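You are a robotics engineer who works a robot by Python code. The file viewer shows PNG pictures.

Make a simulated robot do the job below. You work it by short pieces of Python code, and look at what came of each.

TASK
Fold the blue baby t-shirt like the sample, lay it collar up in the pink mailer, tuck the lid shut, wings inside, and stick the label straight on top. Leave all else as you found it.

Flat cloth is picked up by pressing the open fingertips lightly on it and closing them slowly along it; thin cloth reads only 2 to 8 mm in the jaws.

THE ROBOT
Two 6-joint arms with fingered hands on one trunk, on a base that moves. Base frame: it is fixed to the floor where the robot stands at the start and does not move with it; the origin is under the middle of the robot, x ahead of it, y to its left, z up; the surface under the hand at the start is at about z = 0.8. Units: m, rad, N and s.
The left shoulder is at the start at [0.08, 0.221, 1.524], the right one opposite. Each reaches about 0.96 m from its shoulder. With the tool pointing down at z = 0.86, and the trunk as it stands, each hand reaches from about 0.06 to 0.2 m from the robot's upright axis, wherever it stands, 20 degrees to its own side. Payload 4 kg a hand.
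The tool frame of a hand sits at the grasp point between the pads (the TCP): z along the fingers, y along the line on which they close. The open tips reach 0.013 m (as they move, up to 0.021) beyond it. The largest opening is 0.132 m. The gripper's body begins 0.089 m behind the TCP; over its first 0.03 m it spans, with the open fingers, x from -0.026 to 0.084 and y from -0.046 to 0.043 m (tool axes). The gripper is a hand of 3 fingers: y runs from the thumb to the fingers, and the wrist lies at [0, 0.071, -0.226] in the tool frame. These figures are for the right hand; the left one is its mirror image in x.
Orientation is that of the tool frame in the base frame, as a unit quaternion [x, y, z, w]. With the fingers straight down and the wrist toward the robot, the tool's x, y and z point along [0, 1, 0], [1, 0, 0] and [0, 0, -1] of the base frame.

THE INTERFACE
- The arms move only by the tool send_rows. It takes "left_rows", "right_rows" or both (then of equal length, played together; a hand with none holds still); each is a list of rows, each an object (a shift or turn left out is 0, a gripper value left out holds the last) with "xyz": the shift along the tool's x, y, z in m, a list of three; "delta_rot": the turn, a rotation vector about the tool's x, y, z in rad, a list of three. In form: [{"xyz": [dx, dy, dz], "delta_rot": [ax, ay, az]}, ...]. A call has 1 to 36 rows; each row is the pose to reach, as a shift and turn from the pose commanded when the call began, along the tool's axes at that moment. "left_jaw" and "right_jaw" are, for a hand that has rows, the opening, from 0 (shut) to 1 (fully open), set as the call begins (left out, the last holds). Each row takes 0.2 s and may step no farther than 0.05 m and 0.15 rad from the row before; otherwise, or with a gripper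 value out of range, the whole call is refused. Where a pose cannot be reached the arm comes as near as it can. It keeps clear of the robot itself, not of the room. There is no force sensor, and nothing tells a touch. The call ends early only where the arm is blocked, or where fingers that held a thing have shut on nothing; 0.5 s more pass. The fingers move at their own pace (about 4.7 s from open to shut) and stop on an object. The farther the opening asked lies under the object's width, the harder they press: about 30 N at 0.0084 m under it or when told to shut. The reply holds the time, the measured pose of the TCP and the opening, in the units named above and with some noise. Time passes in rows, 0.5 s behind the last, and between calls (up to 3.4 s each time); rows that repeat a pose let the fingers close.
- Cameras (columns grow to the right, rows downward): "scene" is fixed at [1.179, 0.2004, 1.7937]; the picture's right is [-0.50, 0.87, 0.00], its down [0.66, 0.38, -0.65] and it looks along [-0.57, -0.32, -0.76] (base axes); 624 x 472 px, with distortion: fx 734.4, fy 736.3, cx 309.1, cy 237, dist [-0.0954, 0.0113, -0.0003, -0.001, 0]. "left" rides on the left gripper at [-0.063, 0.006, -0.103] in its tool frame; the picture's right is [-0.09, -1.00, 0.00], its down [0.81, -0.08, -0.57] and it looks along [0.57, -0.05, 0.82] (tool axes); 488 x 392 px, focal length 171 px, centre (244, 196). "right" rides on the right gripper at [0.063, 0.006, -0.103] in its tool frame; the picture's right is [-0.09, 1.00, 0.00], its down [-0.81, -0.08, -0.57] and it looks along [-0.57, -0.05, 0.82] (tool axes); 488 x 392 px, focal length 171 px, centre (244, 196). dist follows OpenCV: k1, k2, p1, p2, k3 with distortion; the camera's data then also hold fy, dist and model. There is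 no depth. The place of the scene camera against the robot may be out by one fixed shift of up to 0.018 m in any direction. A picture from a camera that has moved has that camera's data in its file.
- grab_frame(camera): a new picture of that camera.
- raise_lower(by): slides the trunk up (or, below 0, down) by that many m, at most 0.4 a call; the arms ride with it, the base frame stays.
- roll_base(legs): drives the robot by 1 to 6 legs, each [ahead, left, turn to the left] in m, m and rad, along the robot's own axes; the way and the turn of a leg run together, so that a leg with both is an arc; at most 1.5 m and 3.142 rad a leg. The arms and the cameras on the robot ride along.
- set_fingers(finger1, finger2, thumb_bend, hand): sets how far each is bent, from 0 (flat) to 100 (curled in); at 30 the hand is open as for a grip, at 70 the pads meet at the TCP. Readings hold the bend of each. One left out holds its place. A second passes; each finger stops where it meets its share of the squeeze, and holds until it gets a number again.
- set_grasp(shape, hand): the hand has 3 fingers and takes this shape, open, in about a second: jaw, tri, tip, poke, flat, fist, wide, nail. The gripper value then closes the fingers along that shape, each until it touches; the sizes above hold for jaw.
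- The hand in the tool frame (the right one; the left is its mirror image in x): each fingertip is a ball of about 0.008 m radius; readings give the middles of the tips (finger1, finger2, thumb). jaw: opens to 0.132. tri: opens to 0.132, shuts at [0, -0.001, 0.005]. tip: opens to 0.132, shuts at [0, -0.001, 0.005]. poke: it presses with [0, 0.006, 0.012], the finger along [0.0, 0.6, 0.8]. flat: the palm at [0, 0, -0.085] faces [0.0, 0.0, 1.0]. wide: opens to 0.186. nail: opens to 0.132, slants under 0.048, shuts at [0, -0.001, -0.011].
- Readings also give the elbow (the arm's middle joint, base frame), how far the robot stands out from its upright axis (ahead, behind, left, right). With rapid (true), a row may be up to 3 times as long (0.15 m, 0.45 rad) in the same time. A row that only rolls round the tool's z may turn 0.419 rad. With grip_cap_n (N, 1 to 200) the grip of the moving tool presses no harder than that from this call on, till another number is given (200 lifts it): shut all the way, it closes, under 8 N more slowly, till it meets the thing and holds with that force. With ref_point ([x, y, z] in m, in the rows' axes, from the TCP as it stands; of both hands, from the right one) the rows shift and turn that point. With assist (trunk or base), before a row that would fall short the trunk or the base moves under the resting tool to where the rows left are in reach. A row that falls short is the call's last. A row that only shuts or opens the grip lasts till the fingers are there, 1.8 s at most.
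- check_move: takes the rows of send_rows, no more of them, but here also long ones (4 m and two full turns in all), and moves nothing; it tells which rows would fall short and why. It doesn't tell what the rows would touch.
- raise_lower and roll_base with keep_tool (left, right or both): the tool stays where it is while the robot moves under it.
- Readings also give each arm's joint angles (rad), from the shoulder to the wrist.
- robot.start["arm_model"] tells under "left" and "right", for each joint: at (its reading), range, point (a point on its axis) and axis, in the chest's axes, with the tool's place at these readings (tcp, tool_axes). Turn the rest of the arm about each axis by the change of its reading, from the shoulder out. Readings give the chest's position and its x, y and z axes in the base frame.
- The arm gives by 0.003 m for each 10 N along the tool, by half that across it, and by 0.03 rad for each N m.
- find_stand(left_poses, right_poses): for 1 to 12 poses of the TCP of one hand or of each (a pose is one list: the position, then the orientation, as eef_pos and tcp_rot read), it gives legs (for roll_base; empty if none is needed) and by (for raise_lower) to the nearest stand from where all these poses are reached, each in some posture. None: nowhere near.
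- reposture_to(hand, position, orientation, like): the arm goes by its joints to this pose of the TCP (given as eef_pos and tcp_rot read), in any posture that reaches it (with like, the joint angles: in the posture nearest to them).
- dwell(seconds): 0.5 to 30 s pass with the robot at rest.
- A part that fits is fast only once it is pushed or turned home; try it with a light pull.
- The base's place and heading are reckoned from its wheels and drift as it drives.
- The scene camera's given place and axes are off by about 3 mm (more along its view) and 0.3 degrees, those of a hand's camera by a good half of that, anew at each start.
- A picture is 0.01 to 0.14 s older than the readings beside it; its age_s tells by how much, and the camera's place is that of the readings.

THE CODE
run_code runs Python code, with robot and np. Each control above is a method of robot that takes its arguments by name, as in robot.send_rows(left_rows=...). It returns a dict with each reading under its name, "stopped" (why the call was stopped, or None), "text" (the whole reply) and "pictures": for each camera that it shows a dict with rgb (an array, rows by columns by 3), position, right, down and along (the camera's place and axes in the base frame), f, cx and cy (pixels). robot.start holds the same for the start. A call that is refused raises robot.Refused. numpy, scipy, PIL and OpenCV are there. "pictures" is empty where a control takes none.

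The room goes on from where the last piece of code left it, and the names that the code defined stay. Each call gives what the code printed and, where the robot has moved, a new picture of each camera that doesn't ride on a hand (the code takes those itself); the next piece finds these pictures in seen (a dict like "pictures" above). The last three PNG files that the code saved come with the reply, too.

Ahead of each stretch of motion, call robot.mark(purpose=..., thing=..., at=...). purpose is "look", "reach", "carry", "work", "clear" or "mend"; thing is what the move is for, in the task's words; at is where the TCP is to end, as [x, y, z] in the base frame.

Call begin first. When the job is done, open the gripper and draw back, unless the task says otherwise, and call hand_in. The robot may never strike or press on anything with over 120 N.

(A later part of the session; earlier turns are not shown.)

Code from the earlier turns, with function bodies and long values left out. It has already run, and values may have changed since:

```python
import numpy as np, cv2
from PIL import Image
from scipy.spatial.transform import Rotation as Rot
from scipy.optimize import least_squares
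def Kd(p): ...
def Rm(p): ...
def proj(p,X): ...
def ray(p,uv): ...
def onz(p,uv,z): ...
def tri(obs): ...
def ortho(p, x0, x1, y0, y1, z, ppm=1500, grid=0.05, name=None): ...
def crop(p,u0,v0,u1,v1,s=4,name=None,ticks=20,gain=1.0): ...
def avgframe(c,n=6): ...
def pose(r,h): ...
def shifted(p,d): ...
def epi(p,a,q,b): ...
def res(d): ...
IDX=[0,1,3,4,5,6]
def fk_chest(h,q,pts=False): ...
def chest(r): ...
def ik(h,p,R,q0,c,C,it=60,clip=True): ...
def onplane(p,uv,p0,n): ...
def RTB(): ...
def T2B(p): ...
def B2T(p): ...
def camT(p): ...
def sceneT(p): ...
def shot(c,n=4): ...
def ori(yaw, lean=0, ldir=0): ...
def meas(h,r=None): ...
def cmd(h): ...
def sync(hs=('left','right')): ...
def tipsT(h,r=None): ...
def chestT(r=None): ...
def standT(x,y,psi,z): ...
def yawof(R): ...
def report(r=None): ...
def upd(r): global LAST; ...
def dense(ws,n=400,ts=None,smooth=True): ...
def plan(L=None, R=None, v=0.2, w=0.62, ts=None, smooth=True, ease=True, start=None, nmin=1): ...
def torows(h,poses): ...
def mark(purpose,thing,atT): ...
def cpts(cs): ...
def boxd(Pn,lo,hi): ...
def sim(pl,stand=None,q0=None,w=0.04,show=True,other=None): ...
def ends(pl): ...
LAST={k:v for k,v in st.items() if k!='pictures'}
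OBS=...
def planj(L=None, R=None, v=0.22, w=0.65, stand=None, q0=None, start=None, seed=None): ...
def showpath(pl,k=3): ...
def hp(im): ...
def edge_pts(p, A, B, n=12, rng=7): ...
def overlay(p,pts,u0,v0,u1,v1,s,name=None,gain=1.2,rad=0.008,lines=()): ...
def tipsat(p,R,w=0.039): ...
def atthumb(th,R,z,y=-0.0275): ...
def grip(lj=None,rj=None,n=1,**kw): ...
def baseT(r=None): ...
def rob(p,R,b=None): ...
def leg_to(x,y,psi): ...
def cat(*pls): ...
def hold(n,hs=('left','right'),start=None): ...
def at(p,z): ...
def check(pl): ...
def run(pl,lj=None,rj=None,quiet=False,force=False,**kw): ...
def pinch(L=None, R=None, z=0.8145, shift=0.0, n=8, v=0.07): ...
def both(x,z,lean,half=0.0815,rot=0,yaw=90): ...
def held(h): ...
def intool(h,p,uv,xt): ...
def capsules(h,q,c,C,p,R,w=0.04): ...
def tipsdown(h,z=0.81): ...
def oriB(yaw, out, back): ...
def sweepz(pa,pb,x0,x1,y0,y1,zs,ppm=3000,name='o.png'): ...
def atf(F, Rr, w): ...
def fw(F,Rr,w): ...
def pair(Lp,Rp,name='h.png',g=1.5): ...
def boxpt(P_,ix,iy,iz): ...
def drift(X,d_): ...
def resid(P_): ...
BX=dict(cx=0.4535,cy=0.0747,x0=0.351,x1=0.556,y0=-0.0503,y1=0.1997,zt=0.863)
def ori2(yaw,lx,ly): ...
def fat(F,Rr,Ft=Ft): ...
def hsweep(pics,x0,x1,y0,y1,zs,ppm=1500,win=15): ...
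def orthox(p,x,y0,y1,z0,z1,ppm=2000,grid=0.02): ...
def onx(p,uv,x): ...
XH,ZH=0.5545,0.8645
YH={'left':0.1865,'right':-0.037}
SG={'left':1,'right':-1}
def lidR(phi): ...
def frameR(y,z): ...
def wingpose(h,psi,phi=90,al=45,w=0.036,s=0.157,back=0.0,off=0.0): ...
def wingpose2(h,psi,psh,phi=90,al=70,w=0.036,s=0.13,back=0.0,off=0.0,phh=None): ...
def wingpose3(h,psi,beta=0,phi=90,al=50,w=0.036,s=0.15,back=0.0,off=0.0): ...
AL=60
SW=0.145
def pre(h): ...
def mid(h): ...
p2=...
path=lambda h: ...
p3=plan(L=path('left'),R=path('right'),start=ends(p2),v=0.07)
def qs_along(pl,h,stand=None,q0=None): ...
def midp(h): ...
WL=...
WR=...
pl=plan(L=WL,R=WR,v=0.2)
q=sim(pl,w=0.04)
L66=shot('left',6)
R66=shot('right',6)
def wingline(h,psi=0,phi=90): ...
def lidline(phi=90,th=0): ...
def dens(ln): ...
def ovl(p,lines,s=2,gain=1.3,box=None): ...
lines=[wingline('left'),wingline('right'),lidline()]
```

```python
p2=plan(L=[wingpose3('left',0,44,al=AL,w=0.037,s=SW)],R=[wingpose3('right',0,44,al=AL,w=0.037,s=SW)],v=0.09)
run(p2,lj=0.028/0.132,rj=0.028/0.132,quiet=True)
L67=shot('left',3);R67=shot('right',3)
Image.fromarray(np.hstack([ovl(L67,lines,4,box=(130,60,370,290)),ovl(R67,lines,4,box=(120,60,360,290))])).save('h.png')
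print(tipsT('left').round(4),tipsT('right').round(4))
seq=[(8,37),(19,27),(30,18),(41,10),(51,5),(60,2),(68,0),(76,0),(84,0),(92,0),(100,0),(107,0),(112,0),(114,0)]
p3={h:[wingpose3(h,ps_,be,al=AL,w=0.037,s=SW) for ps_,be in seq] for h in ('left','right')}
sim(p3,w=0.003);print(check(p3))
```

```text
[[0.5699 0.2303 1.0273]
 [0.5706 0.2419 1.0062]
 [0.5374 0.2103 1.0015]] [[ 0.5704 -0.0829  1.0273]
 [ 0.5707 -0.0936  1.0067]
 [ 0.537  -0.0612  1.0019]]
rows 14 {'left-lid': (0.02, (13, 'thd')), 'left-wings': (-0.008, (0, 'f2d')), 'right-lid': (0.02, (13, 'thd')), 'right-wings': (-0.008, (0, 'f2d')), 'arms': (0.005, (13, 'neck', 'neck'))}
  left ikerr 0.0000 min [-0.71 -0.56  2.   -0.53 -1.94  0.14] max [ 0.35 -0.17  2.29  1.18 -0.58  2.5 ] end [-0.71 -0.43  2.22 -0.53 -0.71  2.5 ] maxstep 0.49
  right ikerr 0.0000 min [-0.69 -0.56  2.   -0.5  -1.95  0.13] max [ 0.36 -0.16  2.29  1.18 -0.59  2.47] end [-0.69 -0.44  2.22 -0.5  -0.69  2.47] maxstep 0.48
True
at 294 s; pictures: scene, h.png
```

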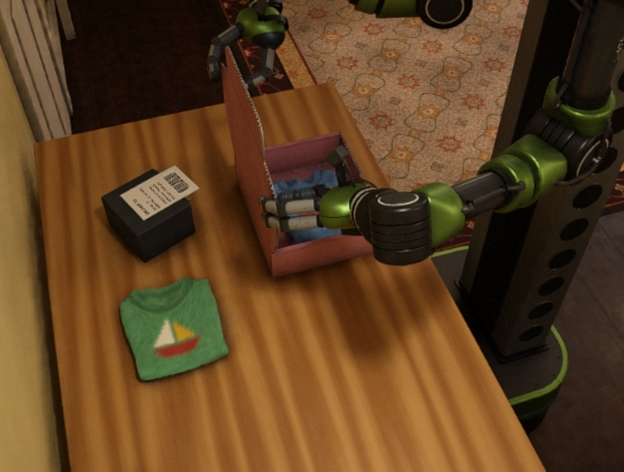

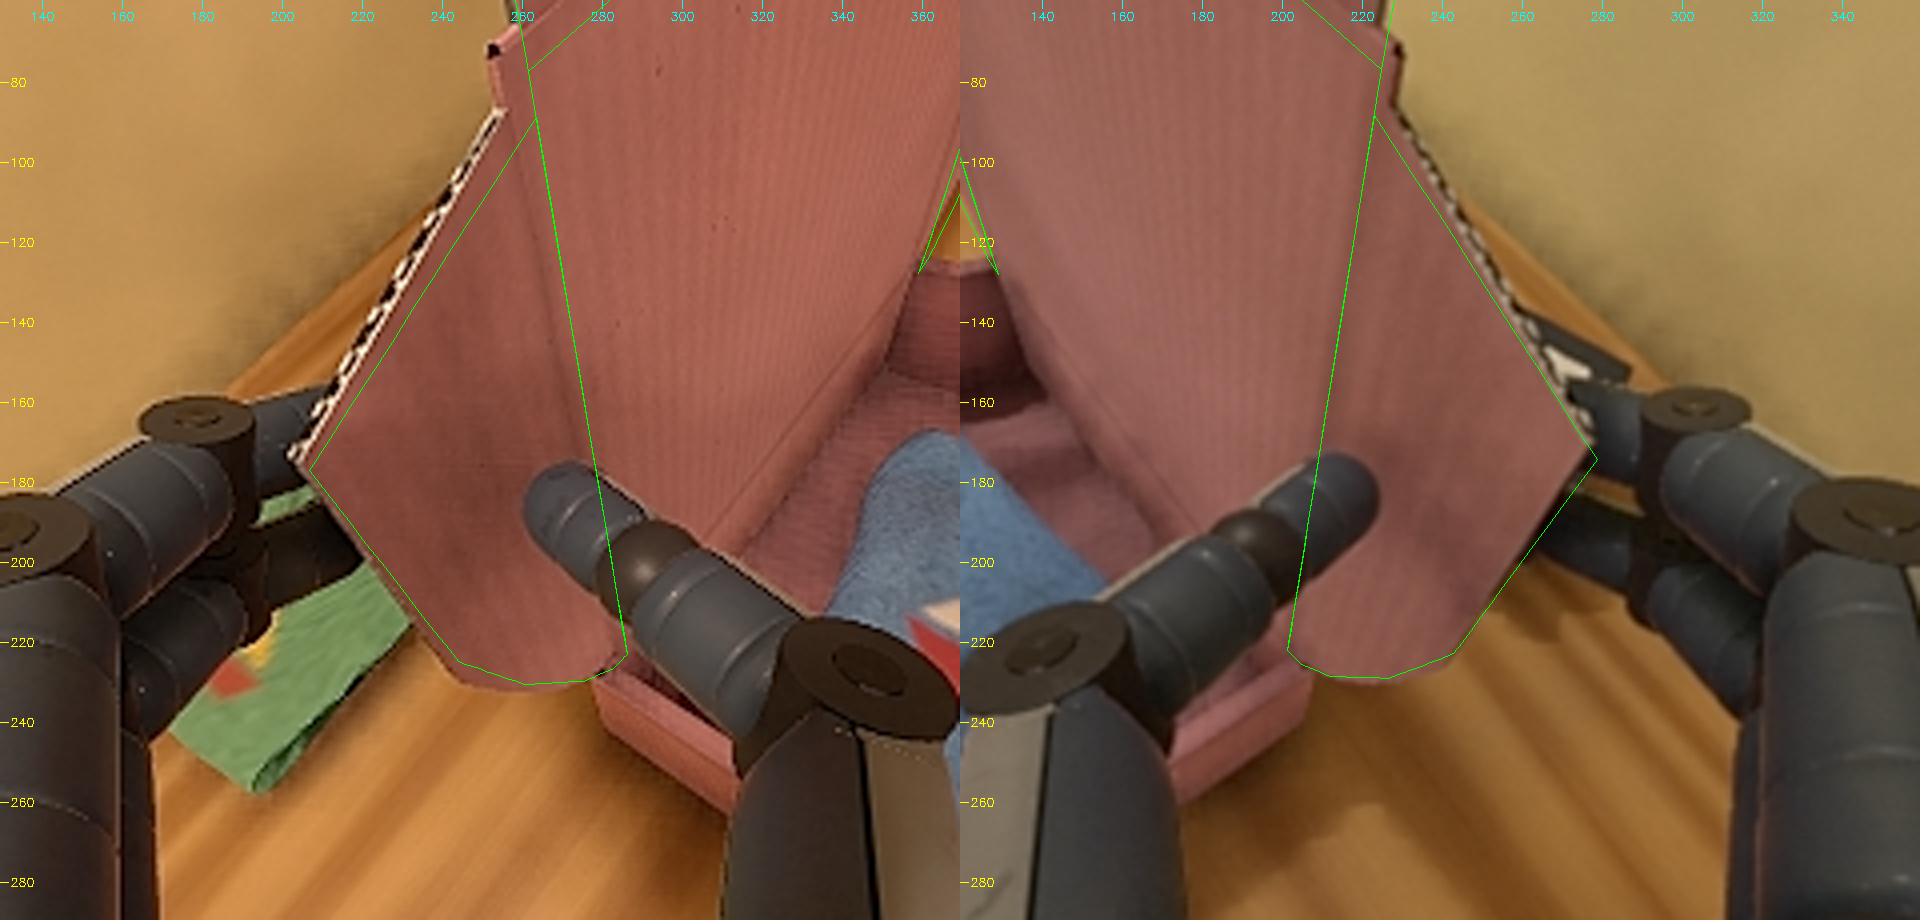

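```python
YH={'left':0.1882,'right':-0.0378};WW=0.033
seq=[(3,42),(10,36),(20,27),(30,18),(41,10),(51,5),(60,2),(68,0),(76,0),(84,0),(91,0),(97,0),(102,0),(107,0),(111,0),(113,0)]
p3={h:[wingpose3(h,ps_,be,al=AL,w=WW,s=SW) for ps_,be in seq] for h in ('left','right')}
mark('work','fold in the wings of the pink mailer',p3['right'][-1][0])
run(p3,lj=0,rj=0,grip_cap_n=8)
print(held('left'),held('right'))
L68=shot('left',3);R68=shot('right',3);S68=shot('scene',6)
lines=[wingline('left',113),wingline('right',113),lidline()]
Image.fromarray(np.hstack([ovl(L68,lines),ovl(R68,lines)])).save('h.png')
def boxline(dx=0,dy=0):
    x0,x1,y0,y1,zt=BX['x0']+dx,BX['x1']+dx,BX['y0']+dy,BX['y1']+dy,BX['zt']
    return [np.array([[x0,y0,zt],[x0,y1,zt],[x1,y1,zt],[x1,y0,zt],[x0,y0,zt]]),np.array([[x0,y1,zt],[x0,y1,0.8015],[x1,y1,0.8015],[x1,y1,zt]])]
Image.fromarray(ovl(S68,lines+boxline(),4,box=(190,30,440,290))).save('s.png')
```

```text
t 297.5 stopped None
left T [0.52   0.1743 1.011 ] yaw 113.1 z [ 0.79  0.34 -0.5 ] err mm [-0.2  0.7 -1. ] rot 0.004 w 0.0035 bend [68.0, 69.0, 73.0] q [-0.69 -0.45  0.    2.23 -0.48 -0.68  2.44]
right T [ 0.5189 -0.026   1.0111] yaw -113.3 z [ 0.79 -0.34 -0.51] err mm [-1.2 -2.7 -0.9] rot 0.009 w 0.0046 bend [70.0, 68.0, 73.0] q [-0.67 -0.46  0.    2.24 -0.46 -0.67  2.42]
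0.0176 0.0172
at 297 s; pictures: scene, h.png, s.png
```

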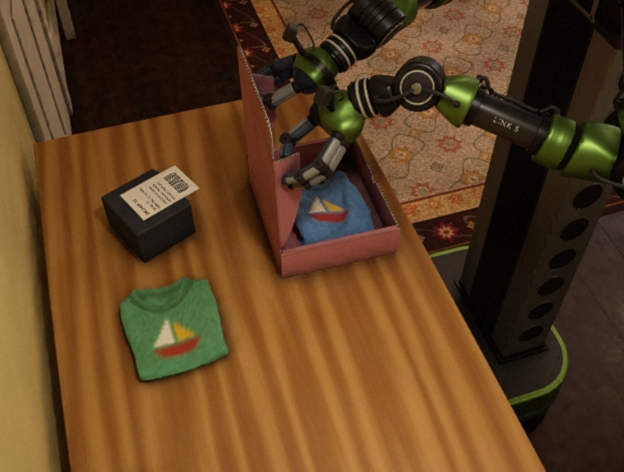

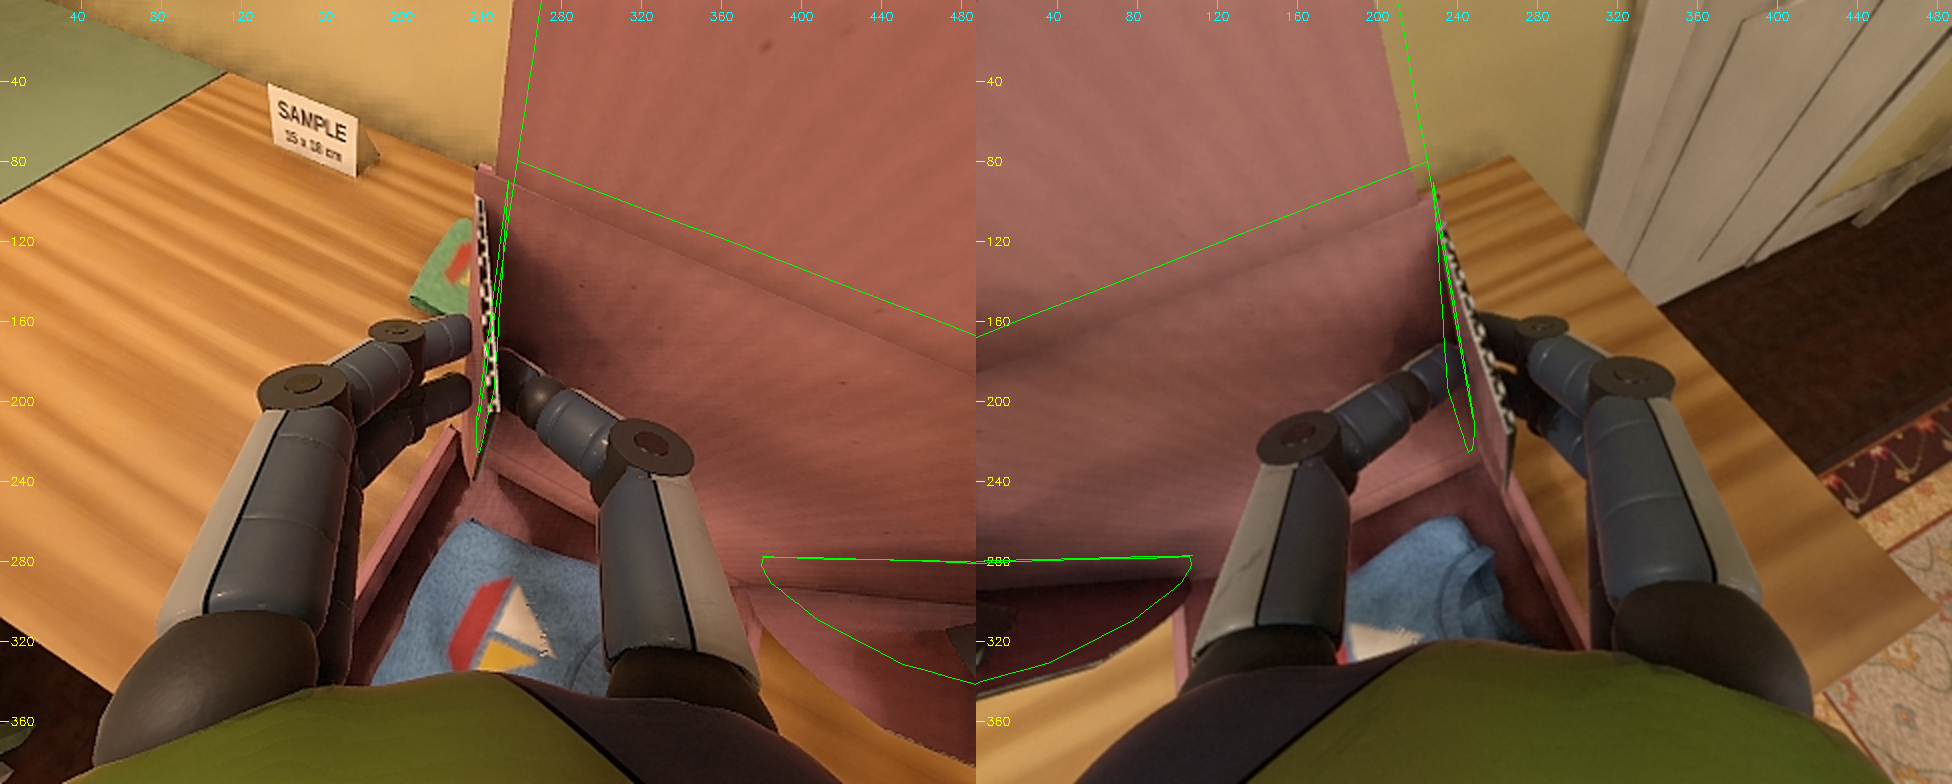

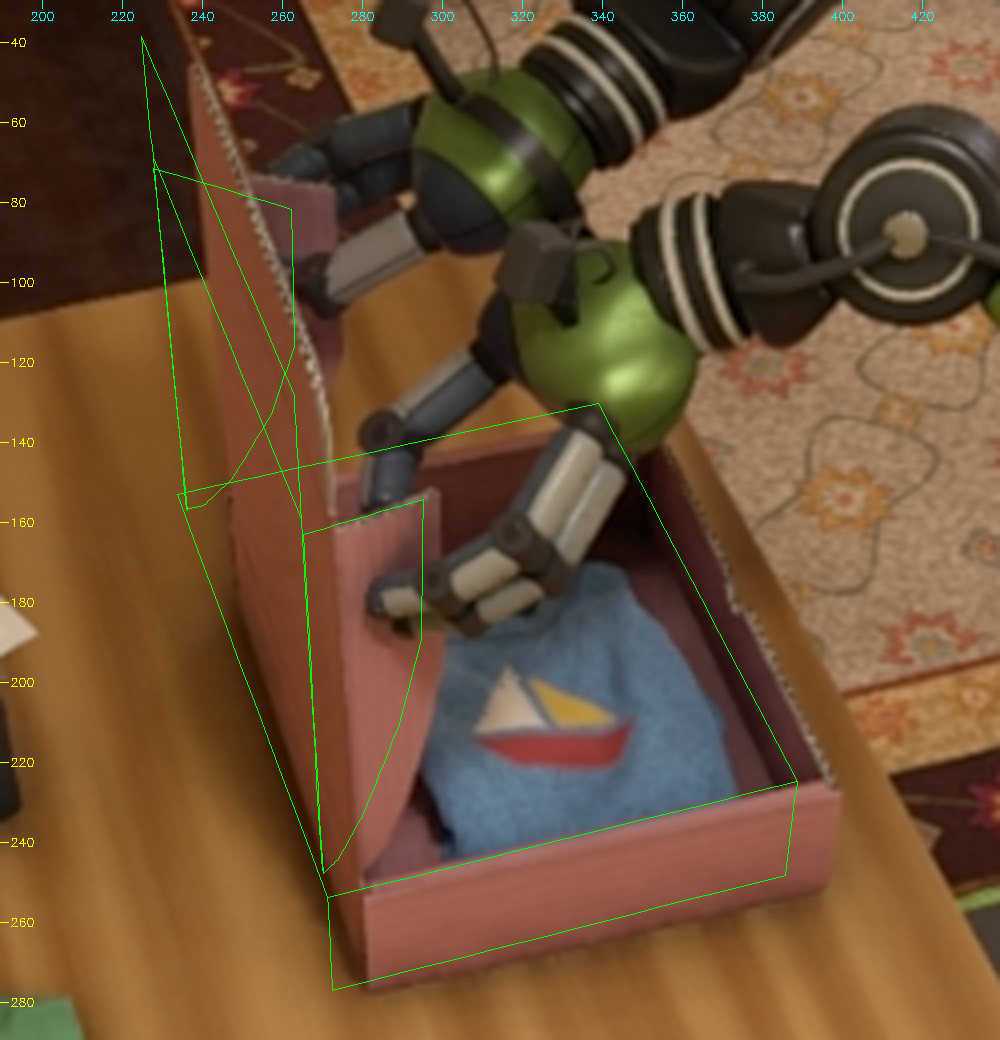

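```python
S68=shot('scene',10)
crop(S68,235,125,415,290,7,'s.png',ticks=10,gain=1.3)
a=crop(L68,180,60,340,330,3.5,ticks=20,gain=1.3);b=crop(R68,160,60,320,330,3.5,ticks=20,gain=1.3)
Image.fromarray(np.hstack([a,b])).save('h.png')
```

```text
at 297 s; pictures: s.png, h.png
```

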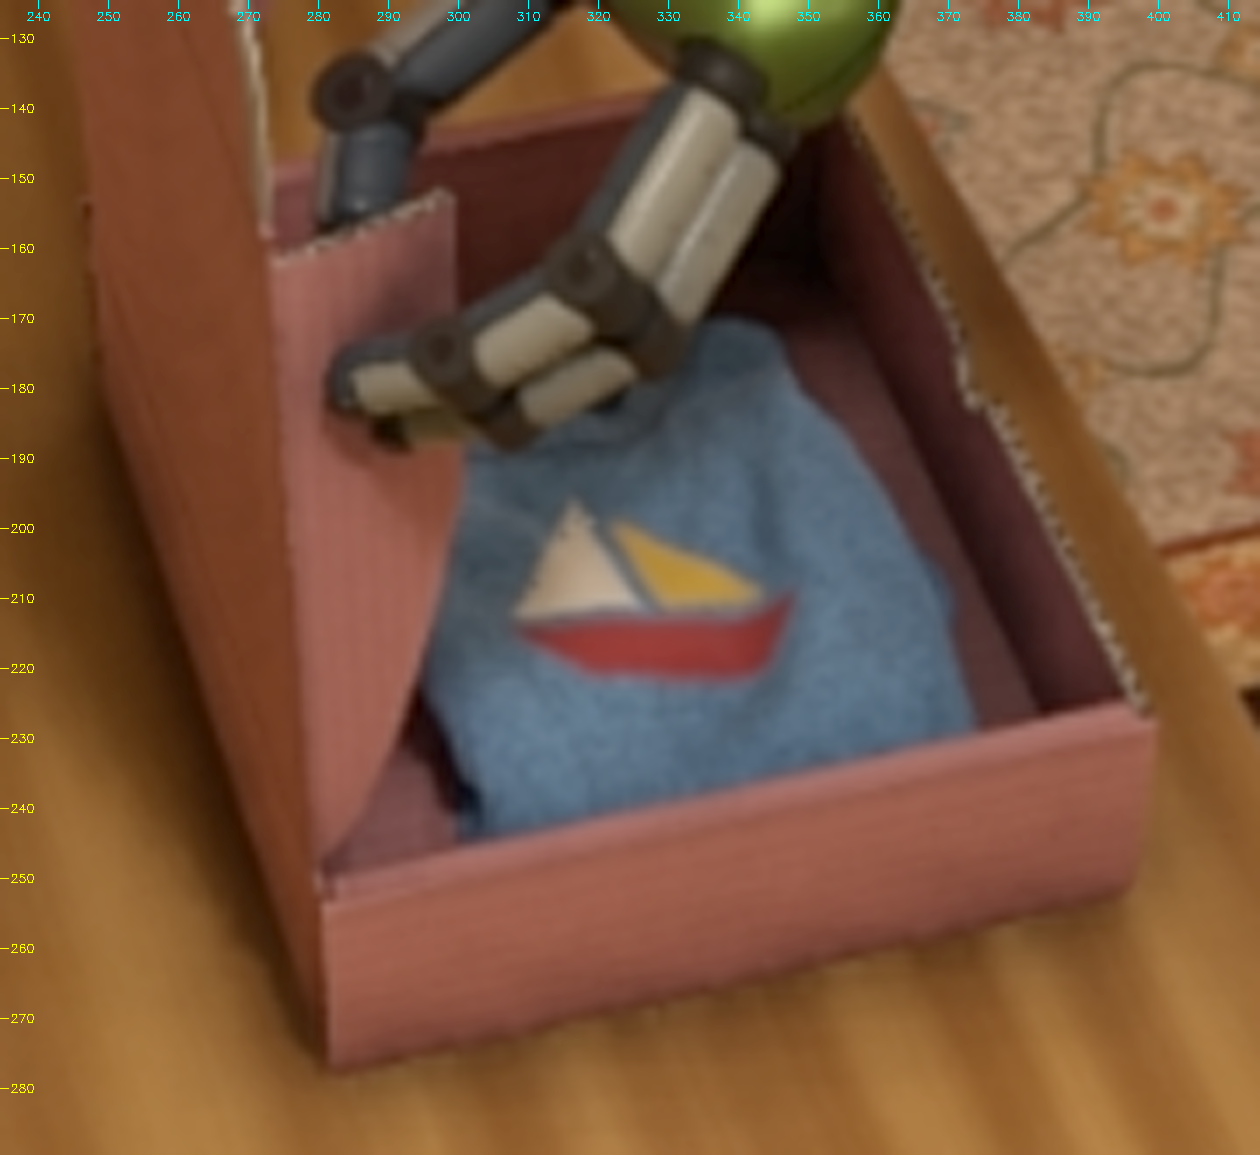

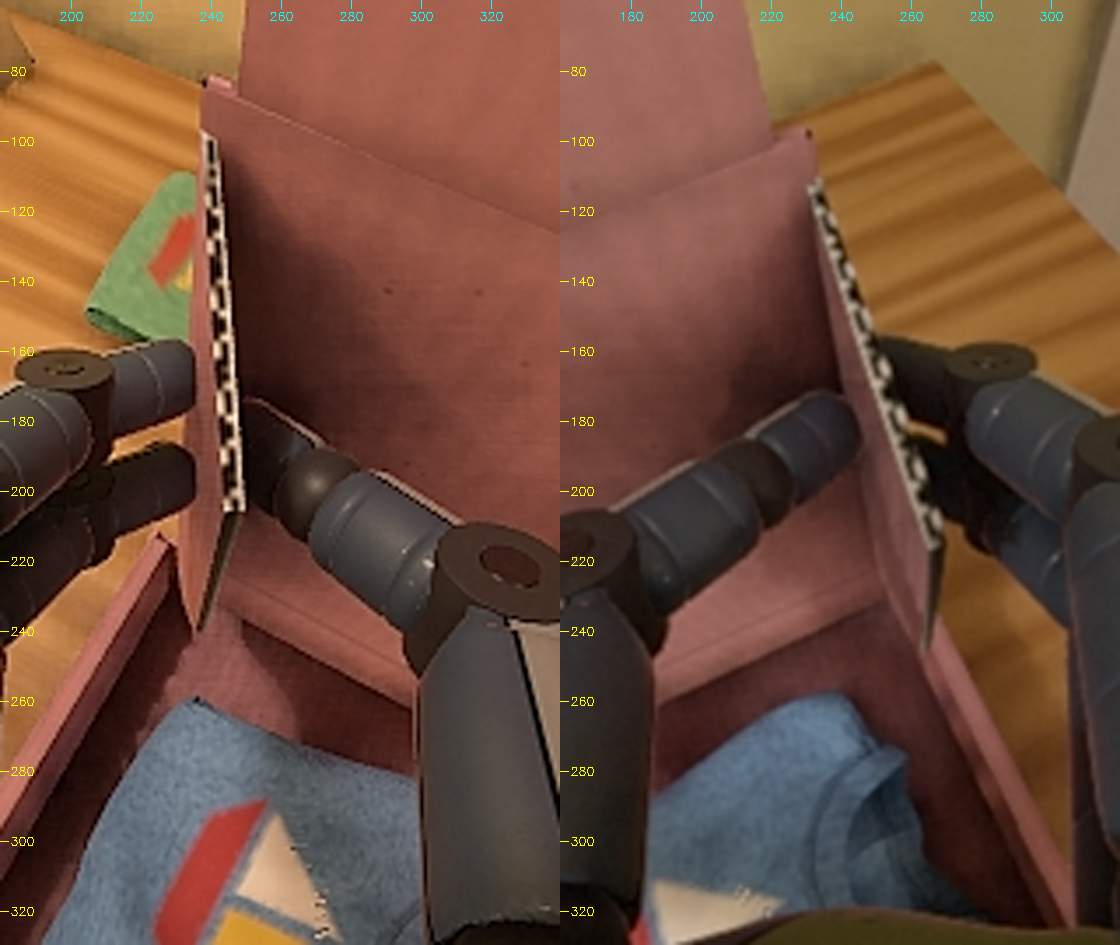

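```python
class Box:
    def __init__(s,cx=0.4535,cy=0.0747,yaw=-0.15,phi=90,pl=0,pr=0,th=0): s.__dict__.update(cx=cx,cy=cy,yaw=yaw,phi=phi,pl=pl,pr=pr,th=th)
    def R(s): return Rot.from_euler('z',np.radians(s.yaw))
    def W(s,p): return s.R().apply(np.array(p,float))+[s.cx,s.cy,0]
    def inv(s,p): return s.R().inv().apply(np.array(p,float)-[s.cx,s.cy,0])
    def corner(s,ix,iy,iz): return s.W([(ix-.5)*0.205,(iy-.5)*0.25,0.863 if iz else 0.8014])
    def lid(s,sv,y,n=0,phi=None): return s.W(np.array([0.101,y,0.8645])+lidR(s.phi if phi is None else phi).apply([-n,0,sv]))
    def wing(s,h,sv,w,psi=None,phi=None,off=0):
        a=np.radians((s.pl if h=='left' else s.pr) if psi is None else psi)
        return s.lid(sv,SG[h]*(0.113+w*np.cos(a)+off*np.sin(a)),w*np.sin(a)-off*np.cos(a),phi)
    def flap(s,y,d,th=None,phi=None,off=0):
        a=np.radians(s.th if th is None else th);return s.lid(0.197+d*np.cos(a)+off*np.sin(a),y,d*np.sin(a)-off*np.cos(a),phi)
    def lines(s):
        pr=[(0,0),(0.003,0.008),(0.02,0.022),(0.06,0.043),(0.1,0.056),(0.173,0.056),(0.19,0),(0,0)]
        o=[np.array([s.wing(h,*x) for x in pr]) for h in SG]
        o.append(np.array([s.lid(0,0.113),s.lid(0.197,0.113),s.lid(0.197,-0.113),s.lid(0,-0.113)]))
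        o.append(np.array([s.flap(0.11,0),s.flap(0.11,0.035),s.flap(0.1,0.052),s.flap(0.085,0.057),s.flap(-0.085,0.057),s.flap(-0.1,0.052),s.flap(-0.11,0.035),s.flap(-0.11,0)]))
        o.append(np.array([s.corner(*c) for c in [(0,0,1),(0,1,1),(1,1,1),(1,0,1),(0,0,1),(0,0,0),(0,1,0),(0,1,1),(0,1,0),(1,1,0),(1,1,1)]]))
        return o
    def __repr__(s): return str({k:round(float(v),4) for k,v in s.__dict__.items()})
def fitbox(b0,free,obs_):
    def mk(x):
        b=Box(**b0.__dict__)
        for k,v_ in zip(free,x): setattr(b,k,v_)
        return b
    def rs(x):
        b=mk(x);return np.concatenate([(proj(p_,f_(b)[None])[0]-uv)*(1 if p_['rgb'].shape[1]>500 else 0.5) for p_,f_,uv in obs_])
    so=least_squares(rs,[getattr(b0,k) for k in free],x_scale=[0.01 if k in('cx','cy') else 3 for k in free])
    print(mk(so.x),so.fun.round(1));return mk(so.x)
C_=lambda *a:(lambda b:b.corner(*a))
Wg=lambda h,sv,w:(lambda b:b.wing(h,sv,w))
Ld=lambda sv,y:(lambda b:b.lid(sv,y))
Fl=lambda y,d:(lambda b:b.flap(y,d))
B68=fitbox(Box(pl=110,pr=105),['cx','cy','yaw','phi','pl','pr'],[(S68,C_(0,1,1),(399.6,227.3)),(S68,C_(1,1,1),(280.4,253.3)),(S68,C_(1,1,0),(281.7,278)),(S68,C_(0,1,0),(396.3,252.3)),(S68,C_(1,0,1),(246.5,153.7)),
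 (S68,Wg('left',0.173,0.056),(299,152)),(S68,Wg('left',0.19,0.001),(273.5,162.3)),
 (L68,Wg('left',0.173,0.056),(247,205)),(L68,Wg('left',0.19,0.001),(238.5,98)),(L68,Ld(0.197,0.114),(238,83)),(L68,C_(1,1,1),(225,213)),
 (R68,Wg('right',0.173,0.056),(267,215)),(R68,Wg('right',0.19,0.001),(232,112)),(R68,Ld(0.197,-0.114),(231,98))])
Image.fromarray(np.hstack([ovl(L68,B68.lines()),ovl(R68,B68.lines())])).save('h.png')
Image.fromarray(ovl(S68,B68.lines(),4,box=(190,30,440,290))).save('s.png')
for h in SG: print(h,B68.inv(tipsT(h)).round(4))
```

```text
{'cx': 0.4355, 'cy': 0.0827, 'yaw': -1.4657, 'phi': 91.7207, 'pl': 122.9932, 'pr': 97.7216, 'th': 0.0} [-0.3  0.1  0.7  0.9  0.4 -0.6 -0.4 -1.5 -0.8 -1.1 -0.3 -0.3 -0.4  1.3 -0.3 -0.3  0.1 -0.1 -0.1 -0.2 -0.3 -0.8  0.4  1.3  0.  -0.2  0.1 -0.5]
left [[0.0877 0.1082 1.0173]
 [0.0757 0.1023 0.9986]
 [0.0876 0.0886 1.009 ]]
right [[ 0.0936 -0.1185  1.0192]
 [ 0.0796 -0.1161  0.999 ]
 [ 0.0902 -0.1002  1.0094]]
at 297 s; pictures: h.png, s.png
```

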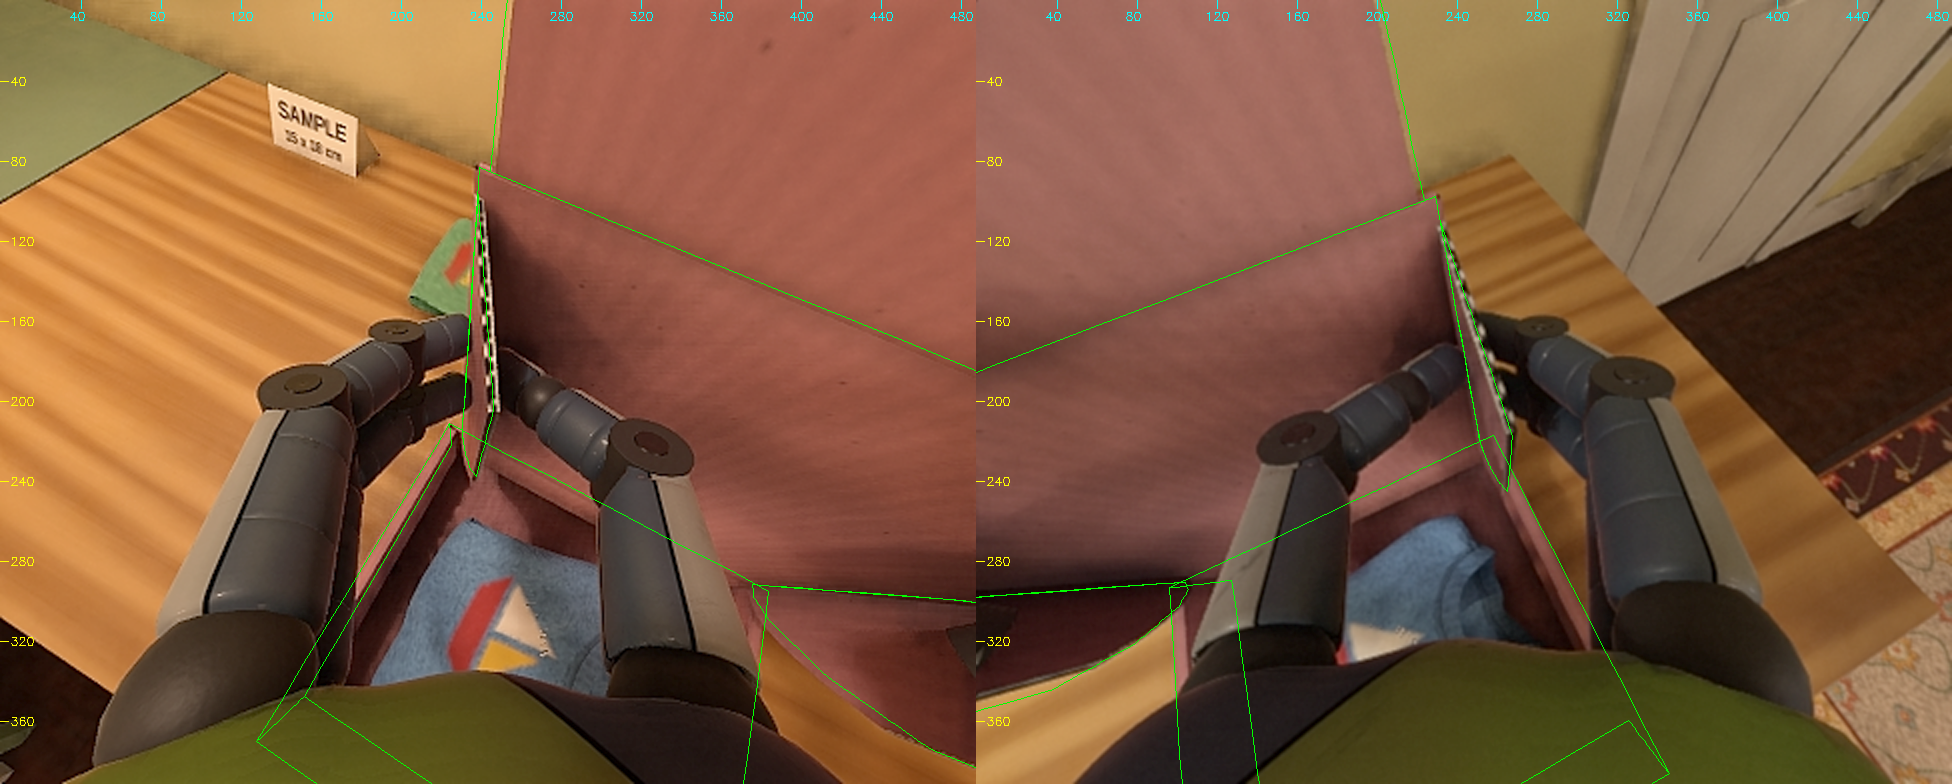

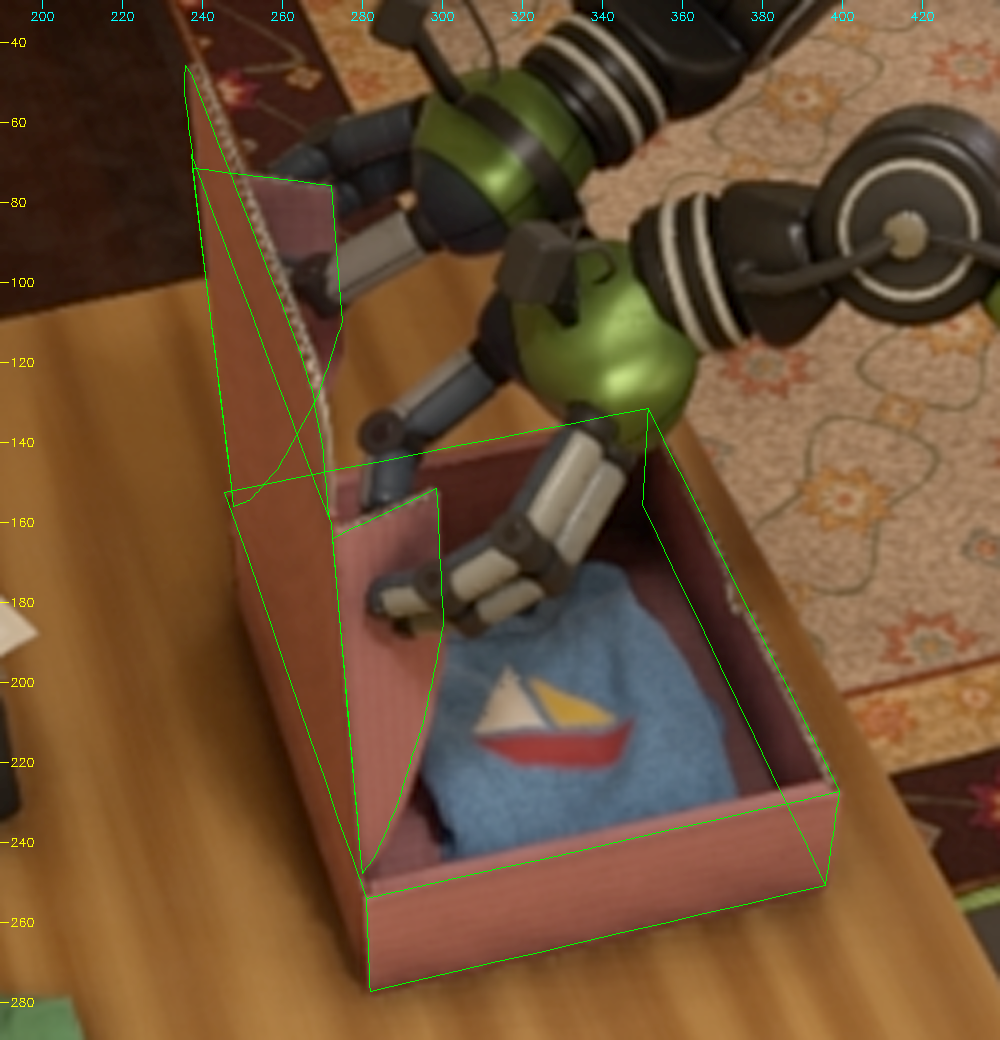

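```python
pL,RL_=cmd('left');pR,RR_=cmd('right')
pl=plan(L=[(pL+[0.0155,-0.006,0],RL_)],R=[(pR+[0.0235,0.002,0],RR_)],v=0.04)
sim(pl,w=0.003)
mark('work','fold in the wings of the pink mailer',pl['right'][-1][0])
run(pl)
L69=shot('left',3);R69=shot('right',3);S69=shot('scene',6)
Bn=Box(pl=123,pr=122,phi=91.7)
Image.fromarray(np.hstack([ovl(L69,Bn.lines(),3,box=(140,40,400,340)),ovl(R69,Bn.lines(),3,box=(100,40,360,340))])).save('h.png')
Image.fromarray(ovl(S69,Bn.lines(),4,box=(190,30,440,290))).save('s.png')
```

```text
rows 4 {'left-lid': (0.002, (3, 'thd')), 'left-wings': (0.002, (3, 'thd')), 'right-lid': (-0.006, (3, 'thd')), 'right-wings': (-0.006, (3, 'thd')), 'arms': (0.008, (3, 'neck', 'neck'))}
  left ikerr 0.0000 min [-0.67 -0.43  2.19 -0.46 -0.68  2.38] max [-0.65 -0.39  2.22 -0.43 -0.68  2.42] end [-0.65 -0.39  2.19 -0.43 -0.68  2.38] maxstep 0.02
  right ikerr 0.0000 min [-0.65 -0.44  2.19 -0.42 -0.67  2.3 ] max [-0.61 -0.39  2.22 -0.35 -0.66  2.38] end [-0.61 -0.39  2.19 -0.35 -0.66  2.3 ] maxstep 0.03
t 298.9 stopped None
left T [0.5347 0.167  1.0111] yaw 113.1 z [ 0.79  0.34 -0.5 ] err mm [-1.  -0.6 -0.9] rot 0.005 w 0.0027 bend [70.0, 70.0, 71.0] q [-0.67 -0.41  0.    2.2  -0.45 -0.69  2.41]
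right T [ 0.5422 -0.0232  1.0114] yaw -113.3 z [ 0.79 -0.34 -0.51] err mm [-1.4 -2.  -0.6] rot 0.009 w 0.0026 bend [70.0, 69.0, 71.0] q [-0.62 -0.4   0.    2.2  -0.38 -0.67  2.33]
at 299 s; pictures: scene, h.png, s.png
```

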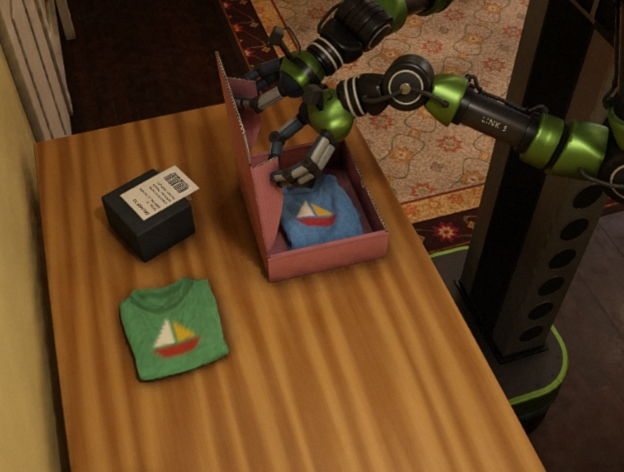

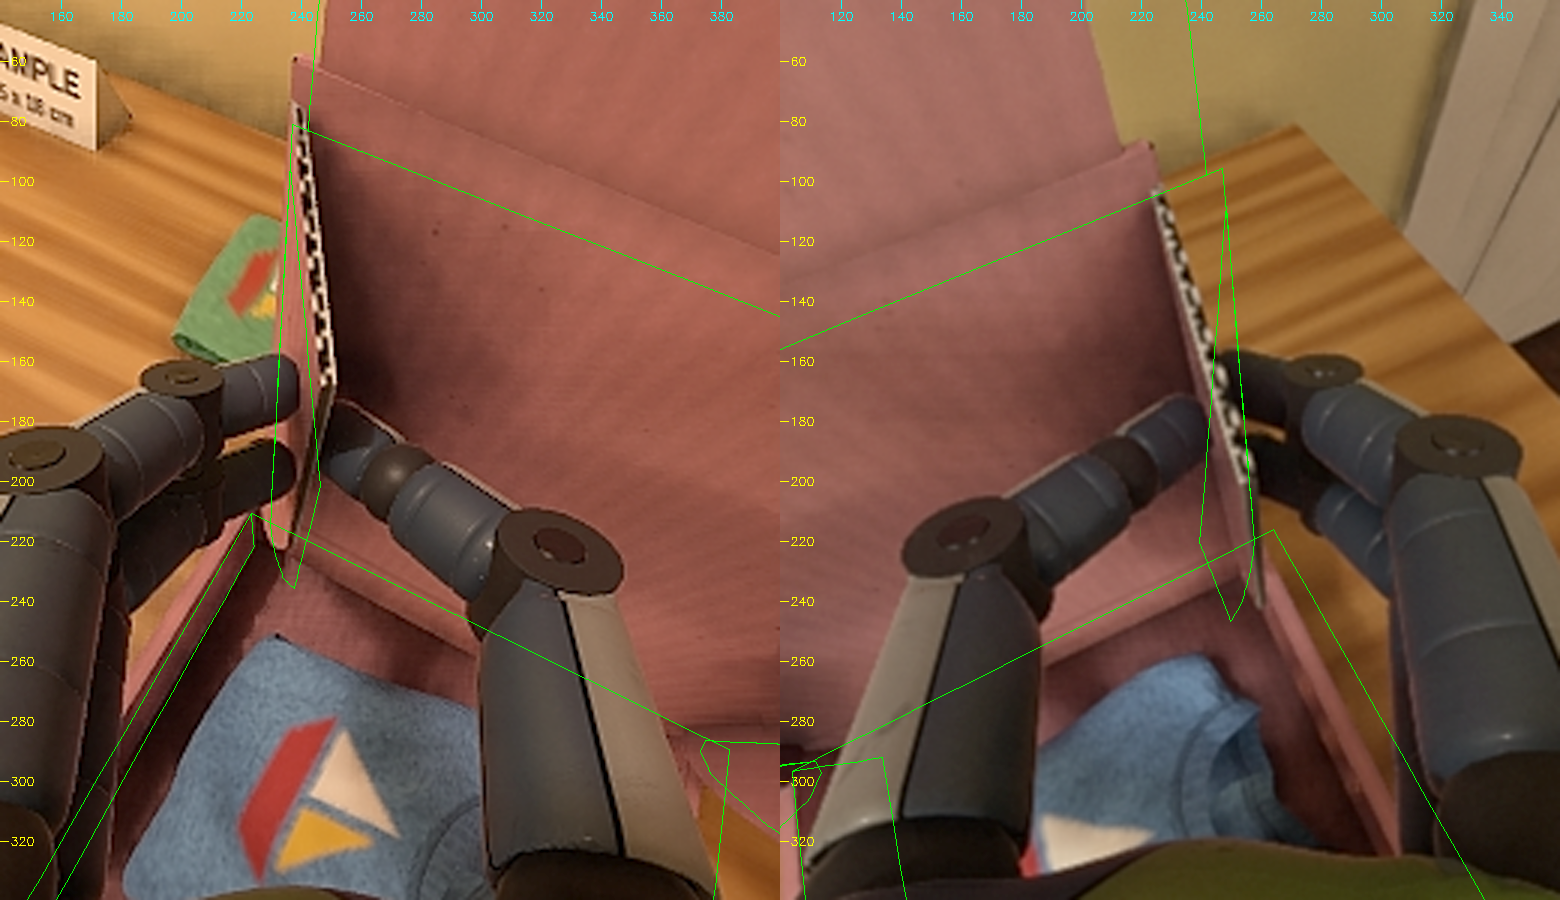

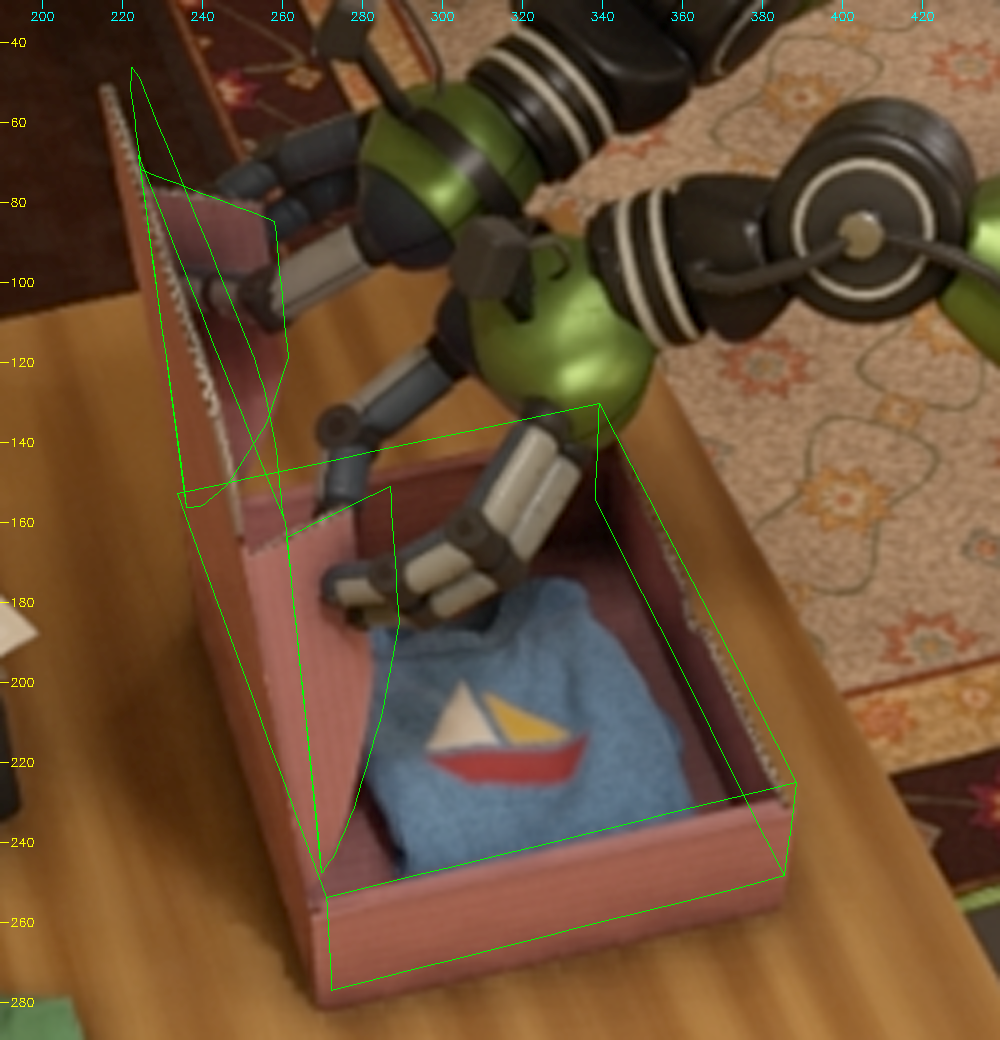

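```python
B69=fitbox(Box(pl=120,pr=110),['cx','cy','yaw','phi','pl','pr'],[(S69,C_(0,1,1),(388.3,232)),(S69,C_(1,1,1),(268,257)),(S69,C_(1,1,0),(269.5,281.5)),(S69,C_(0,1,0),(385,256.5)),
 (S69,Wg('left',0.173,0.056),(277.5,156.5)),(S69,Wg('left',0.19,0.001),(251,167.5)),
 (L69,Wg('left',0.173,0.056),(249,168)),(L69,Wg('left',0.19,0.001),(238.5,73)),(L69,Ld(0.197,0.114),(237.5,59)),
 (R69,Wg('right',0.173,0.056),(255,200)),(R69,Wg('right',0.19,0.001),(225,102)),(R69,Ld(0.197,-0.114),(223.5,88))])
grip(lj=0.03/0.132,rj=0.03/0.132,n=2,grip_cap_n=8)
L70=shot('left',3);R70=shot('right',3);S70=shot('scene',6)
Image.fromarray(np.hstack([ovl(L70,B69.lines(),3,box=(140,40,400,340)),ovl(R70,B69.lines(),3,box=(100,40,360,340))])).save('h.png')
Image.fromarray(ovl(S70,B69.lines(),4,box=(190,30,440,290))).save('s.png')
```

```text
{'cx': 0.4575, 'cy': 0.0854, 'yaw': -1.5952, 'phi': 95.1397, 'pl': 124.6925, 'pr': 99.9991, 'th': 0.0} [-0.6 -0.3  0.3  1.6  0.3  0.2 -0.3 -1.4 -0.3 -0.7 -0.2  2.5 -0.4 -0.6  0.1  0.8  0.3  0.1  0.1  0.5  0.5  0.1  0.5 -0.2]
t 300.8 stopped None
left T [0.5355 0.1665 1.0123] yaw 112.8 z [ 0.8   0.34 -0.5 ] err mm [-0.1 -1.1  0.3] rot 0.003 w 0.032 bend [60.0, 59.0, 61.0] q [-0.67 -0.4   0.    2.2  -0.45 -0.69  2.4 ]
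right T [ 0.5434 -0.0226  1.0123] yaw -113.2 z [ 0.8  -0.34 -0.5 ] err mm [-0.2 -1.3  0.3] rot 0.005 w 0.03 bend [61.0, 59.0, 61.0] q [-0.62 -0.4   0.    2.2  -0.38 -0.67  2.33]
at 301 s; pictures: scene, h.png, s.png
```

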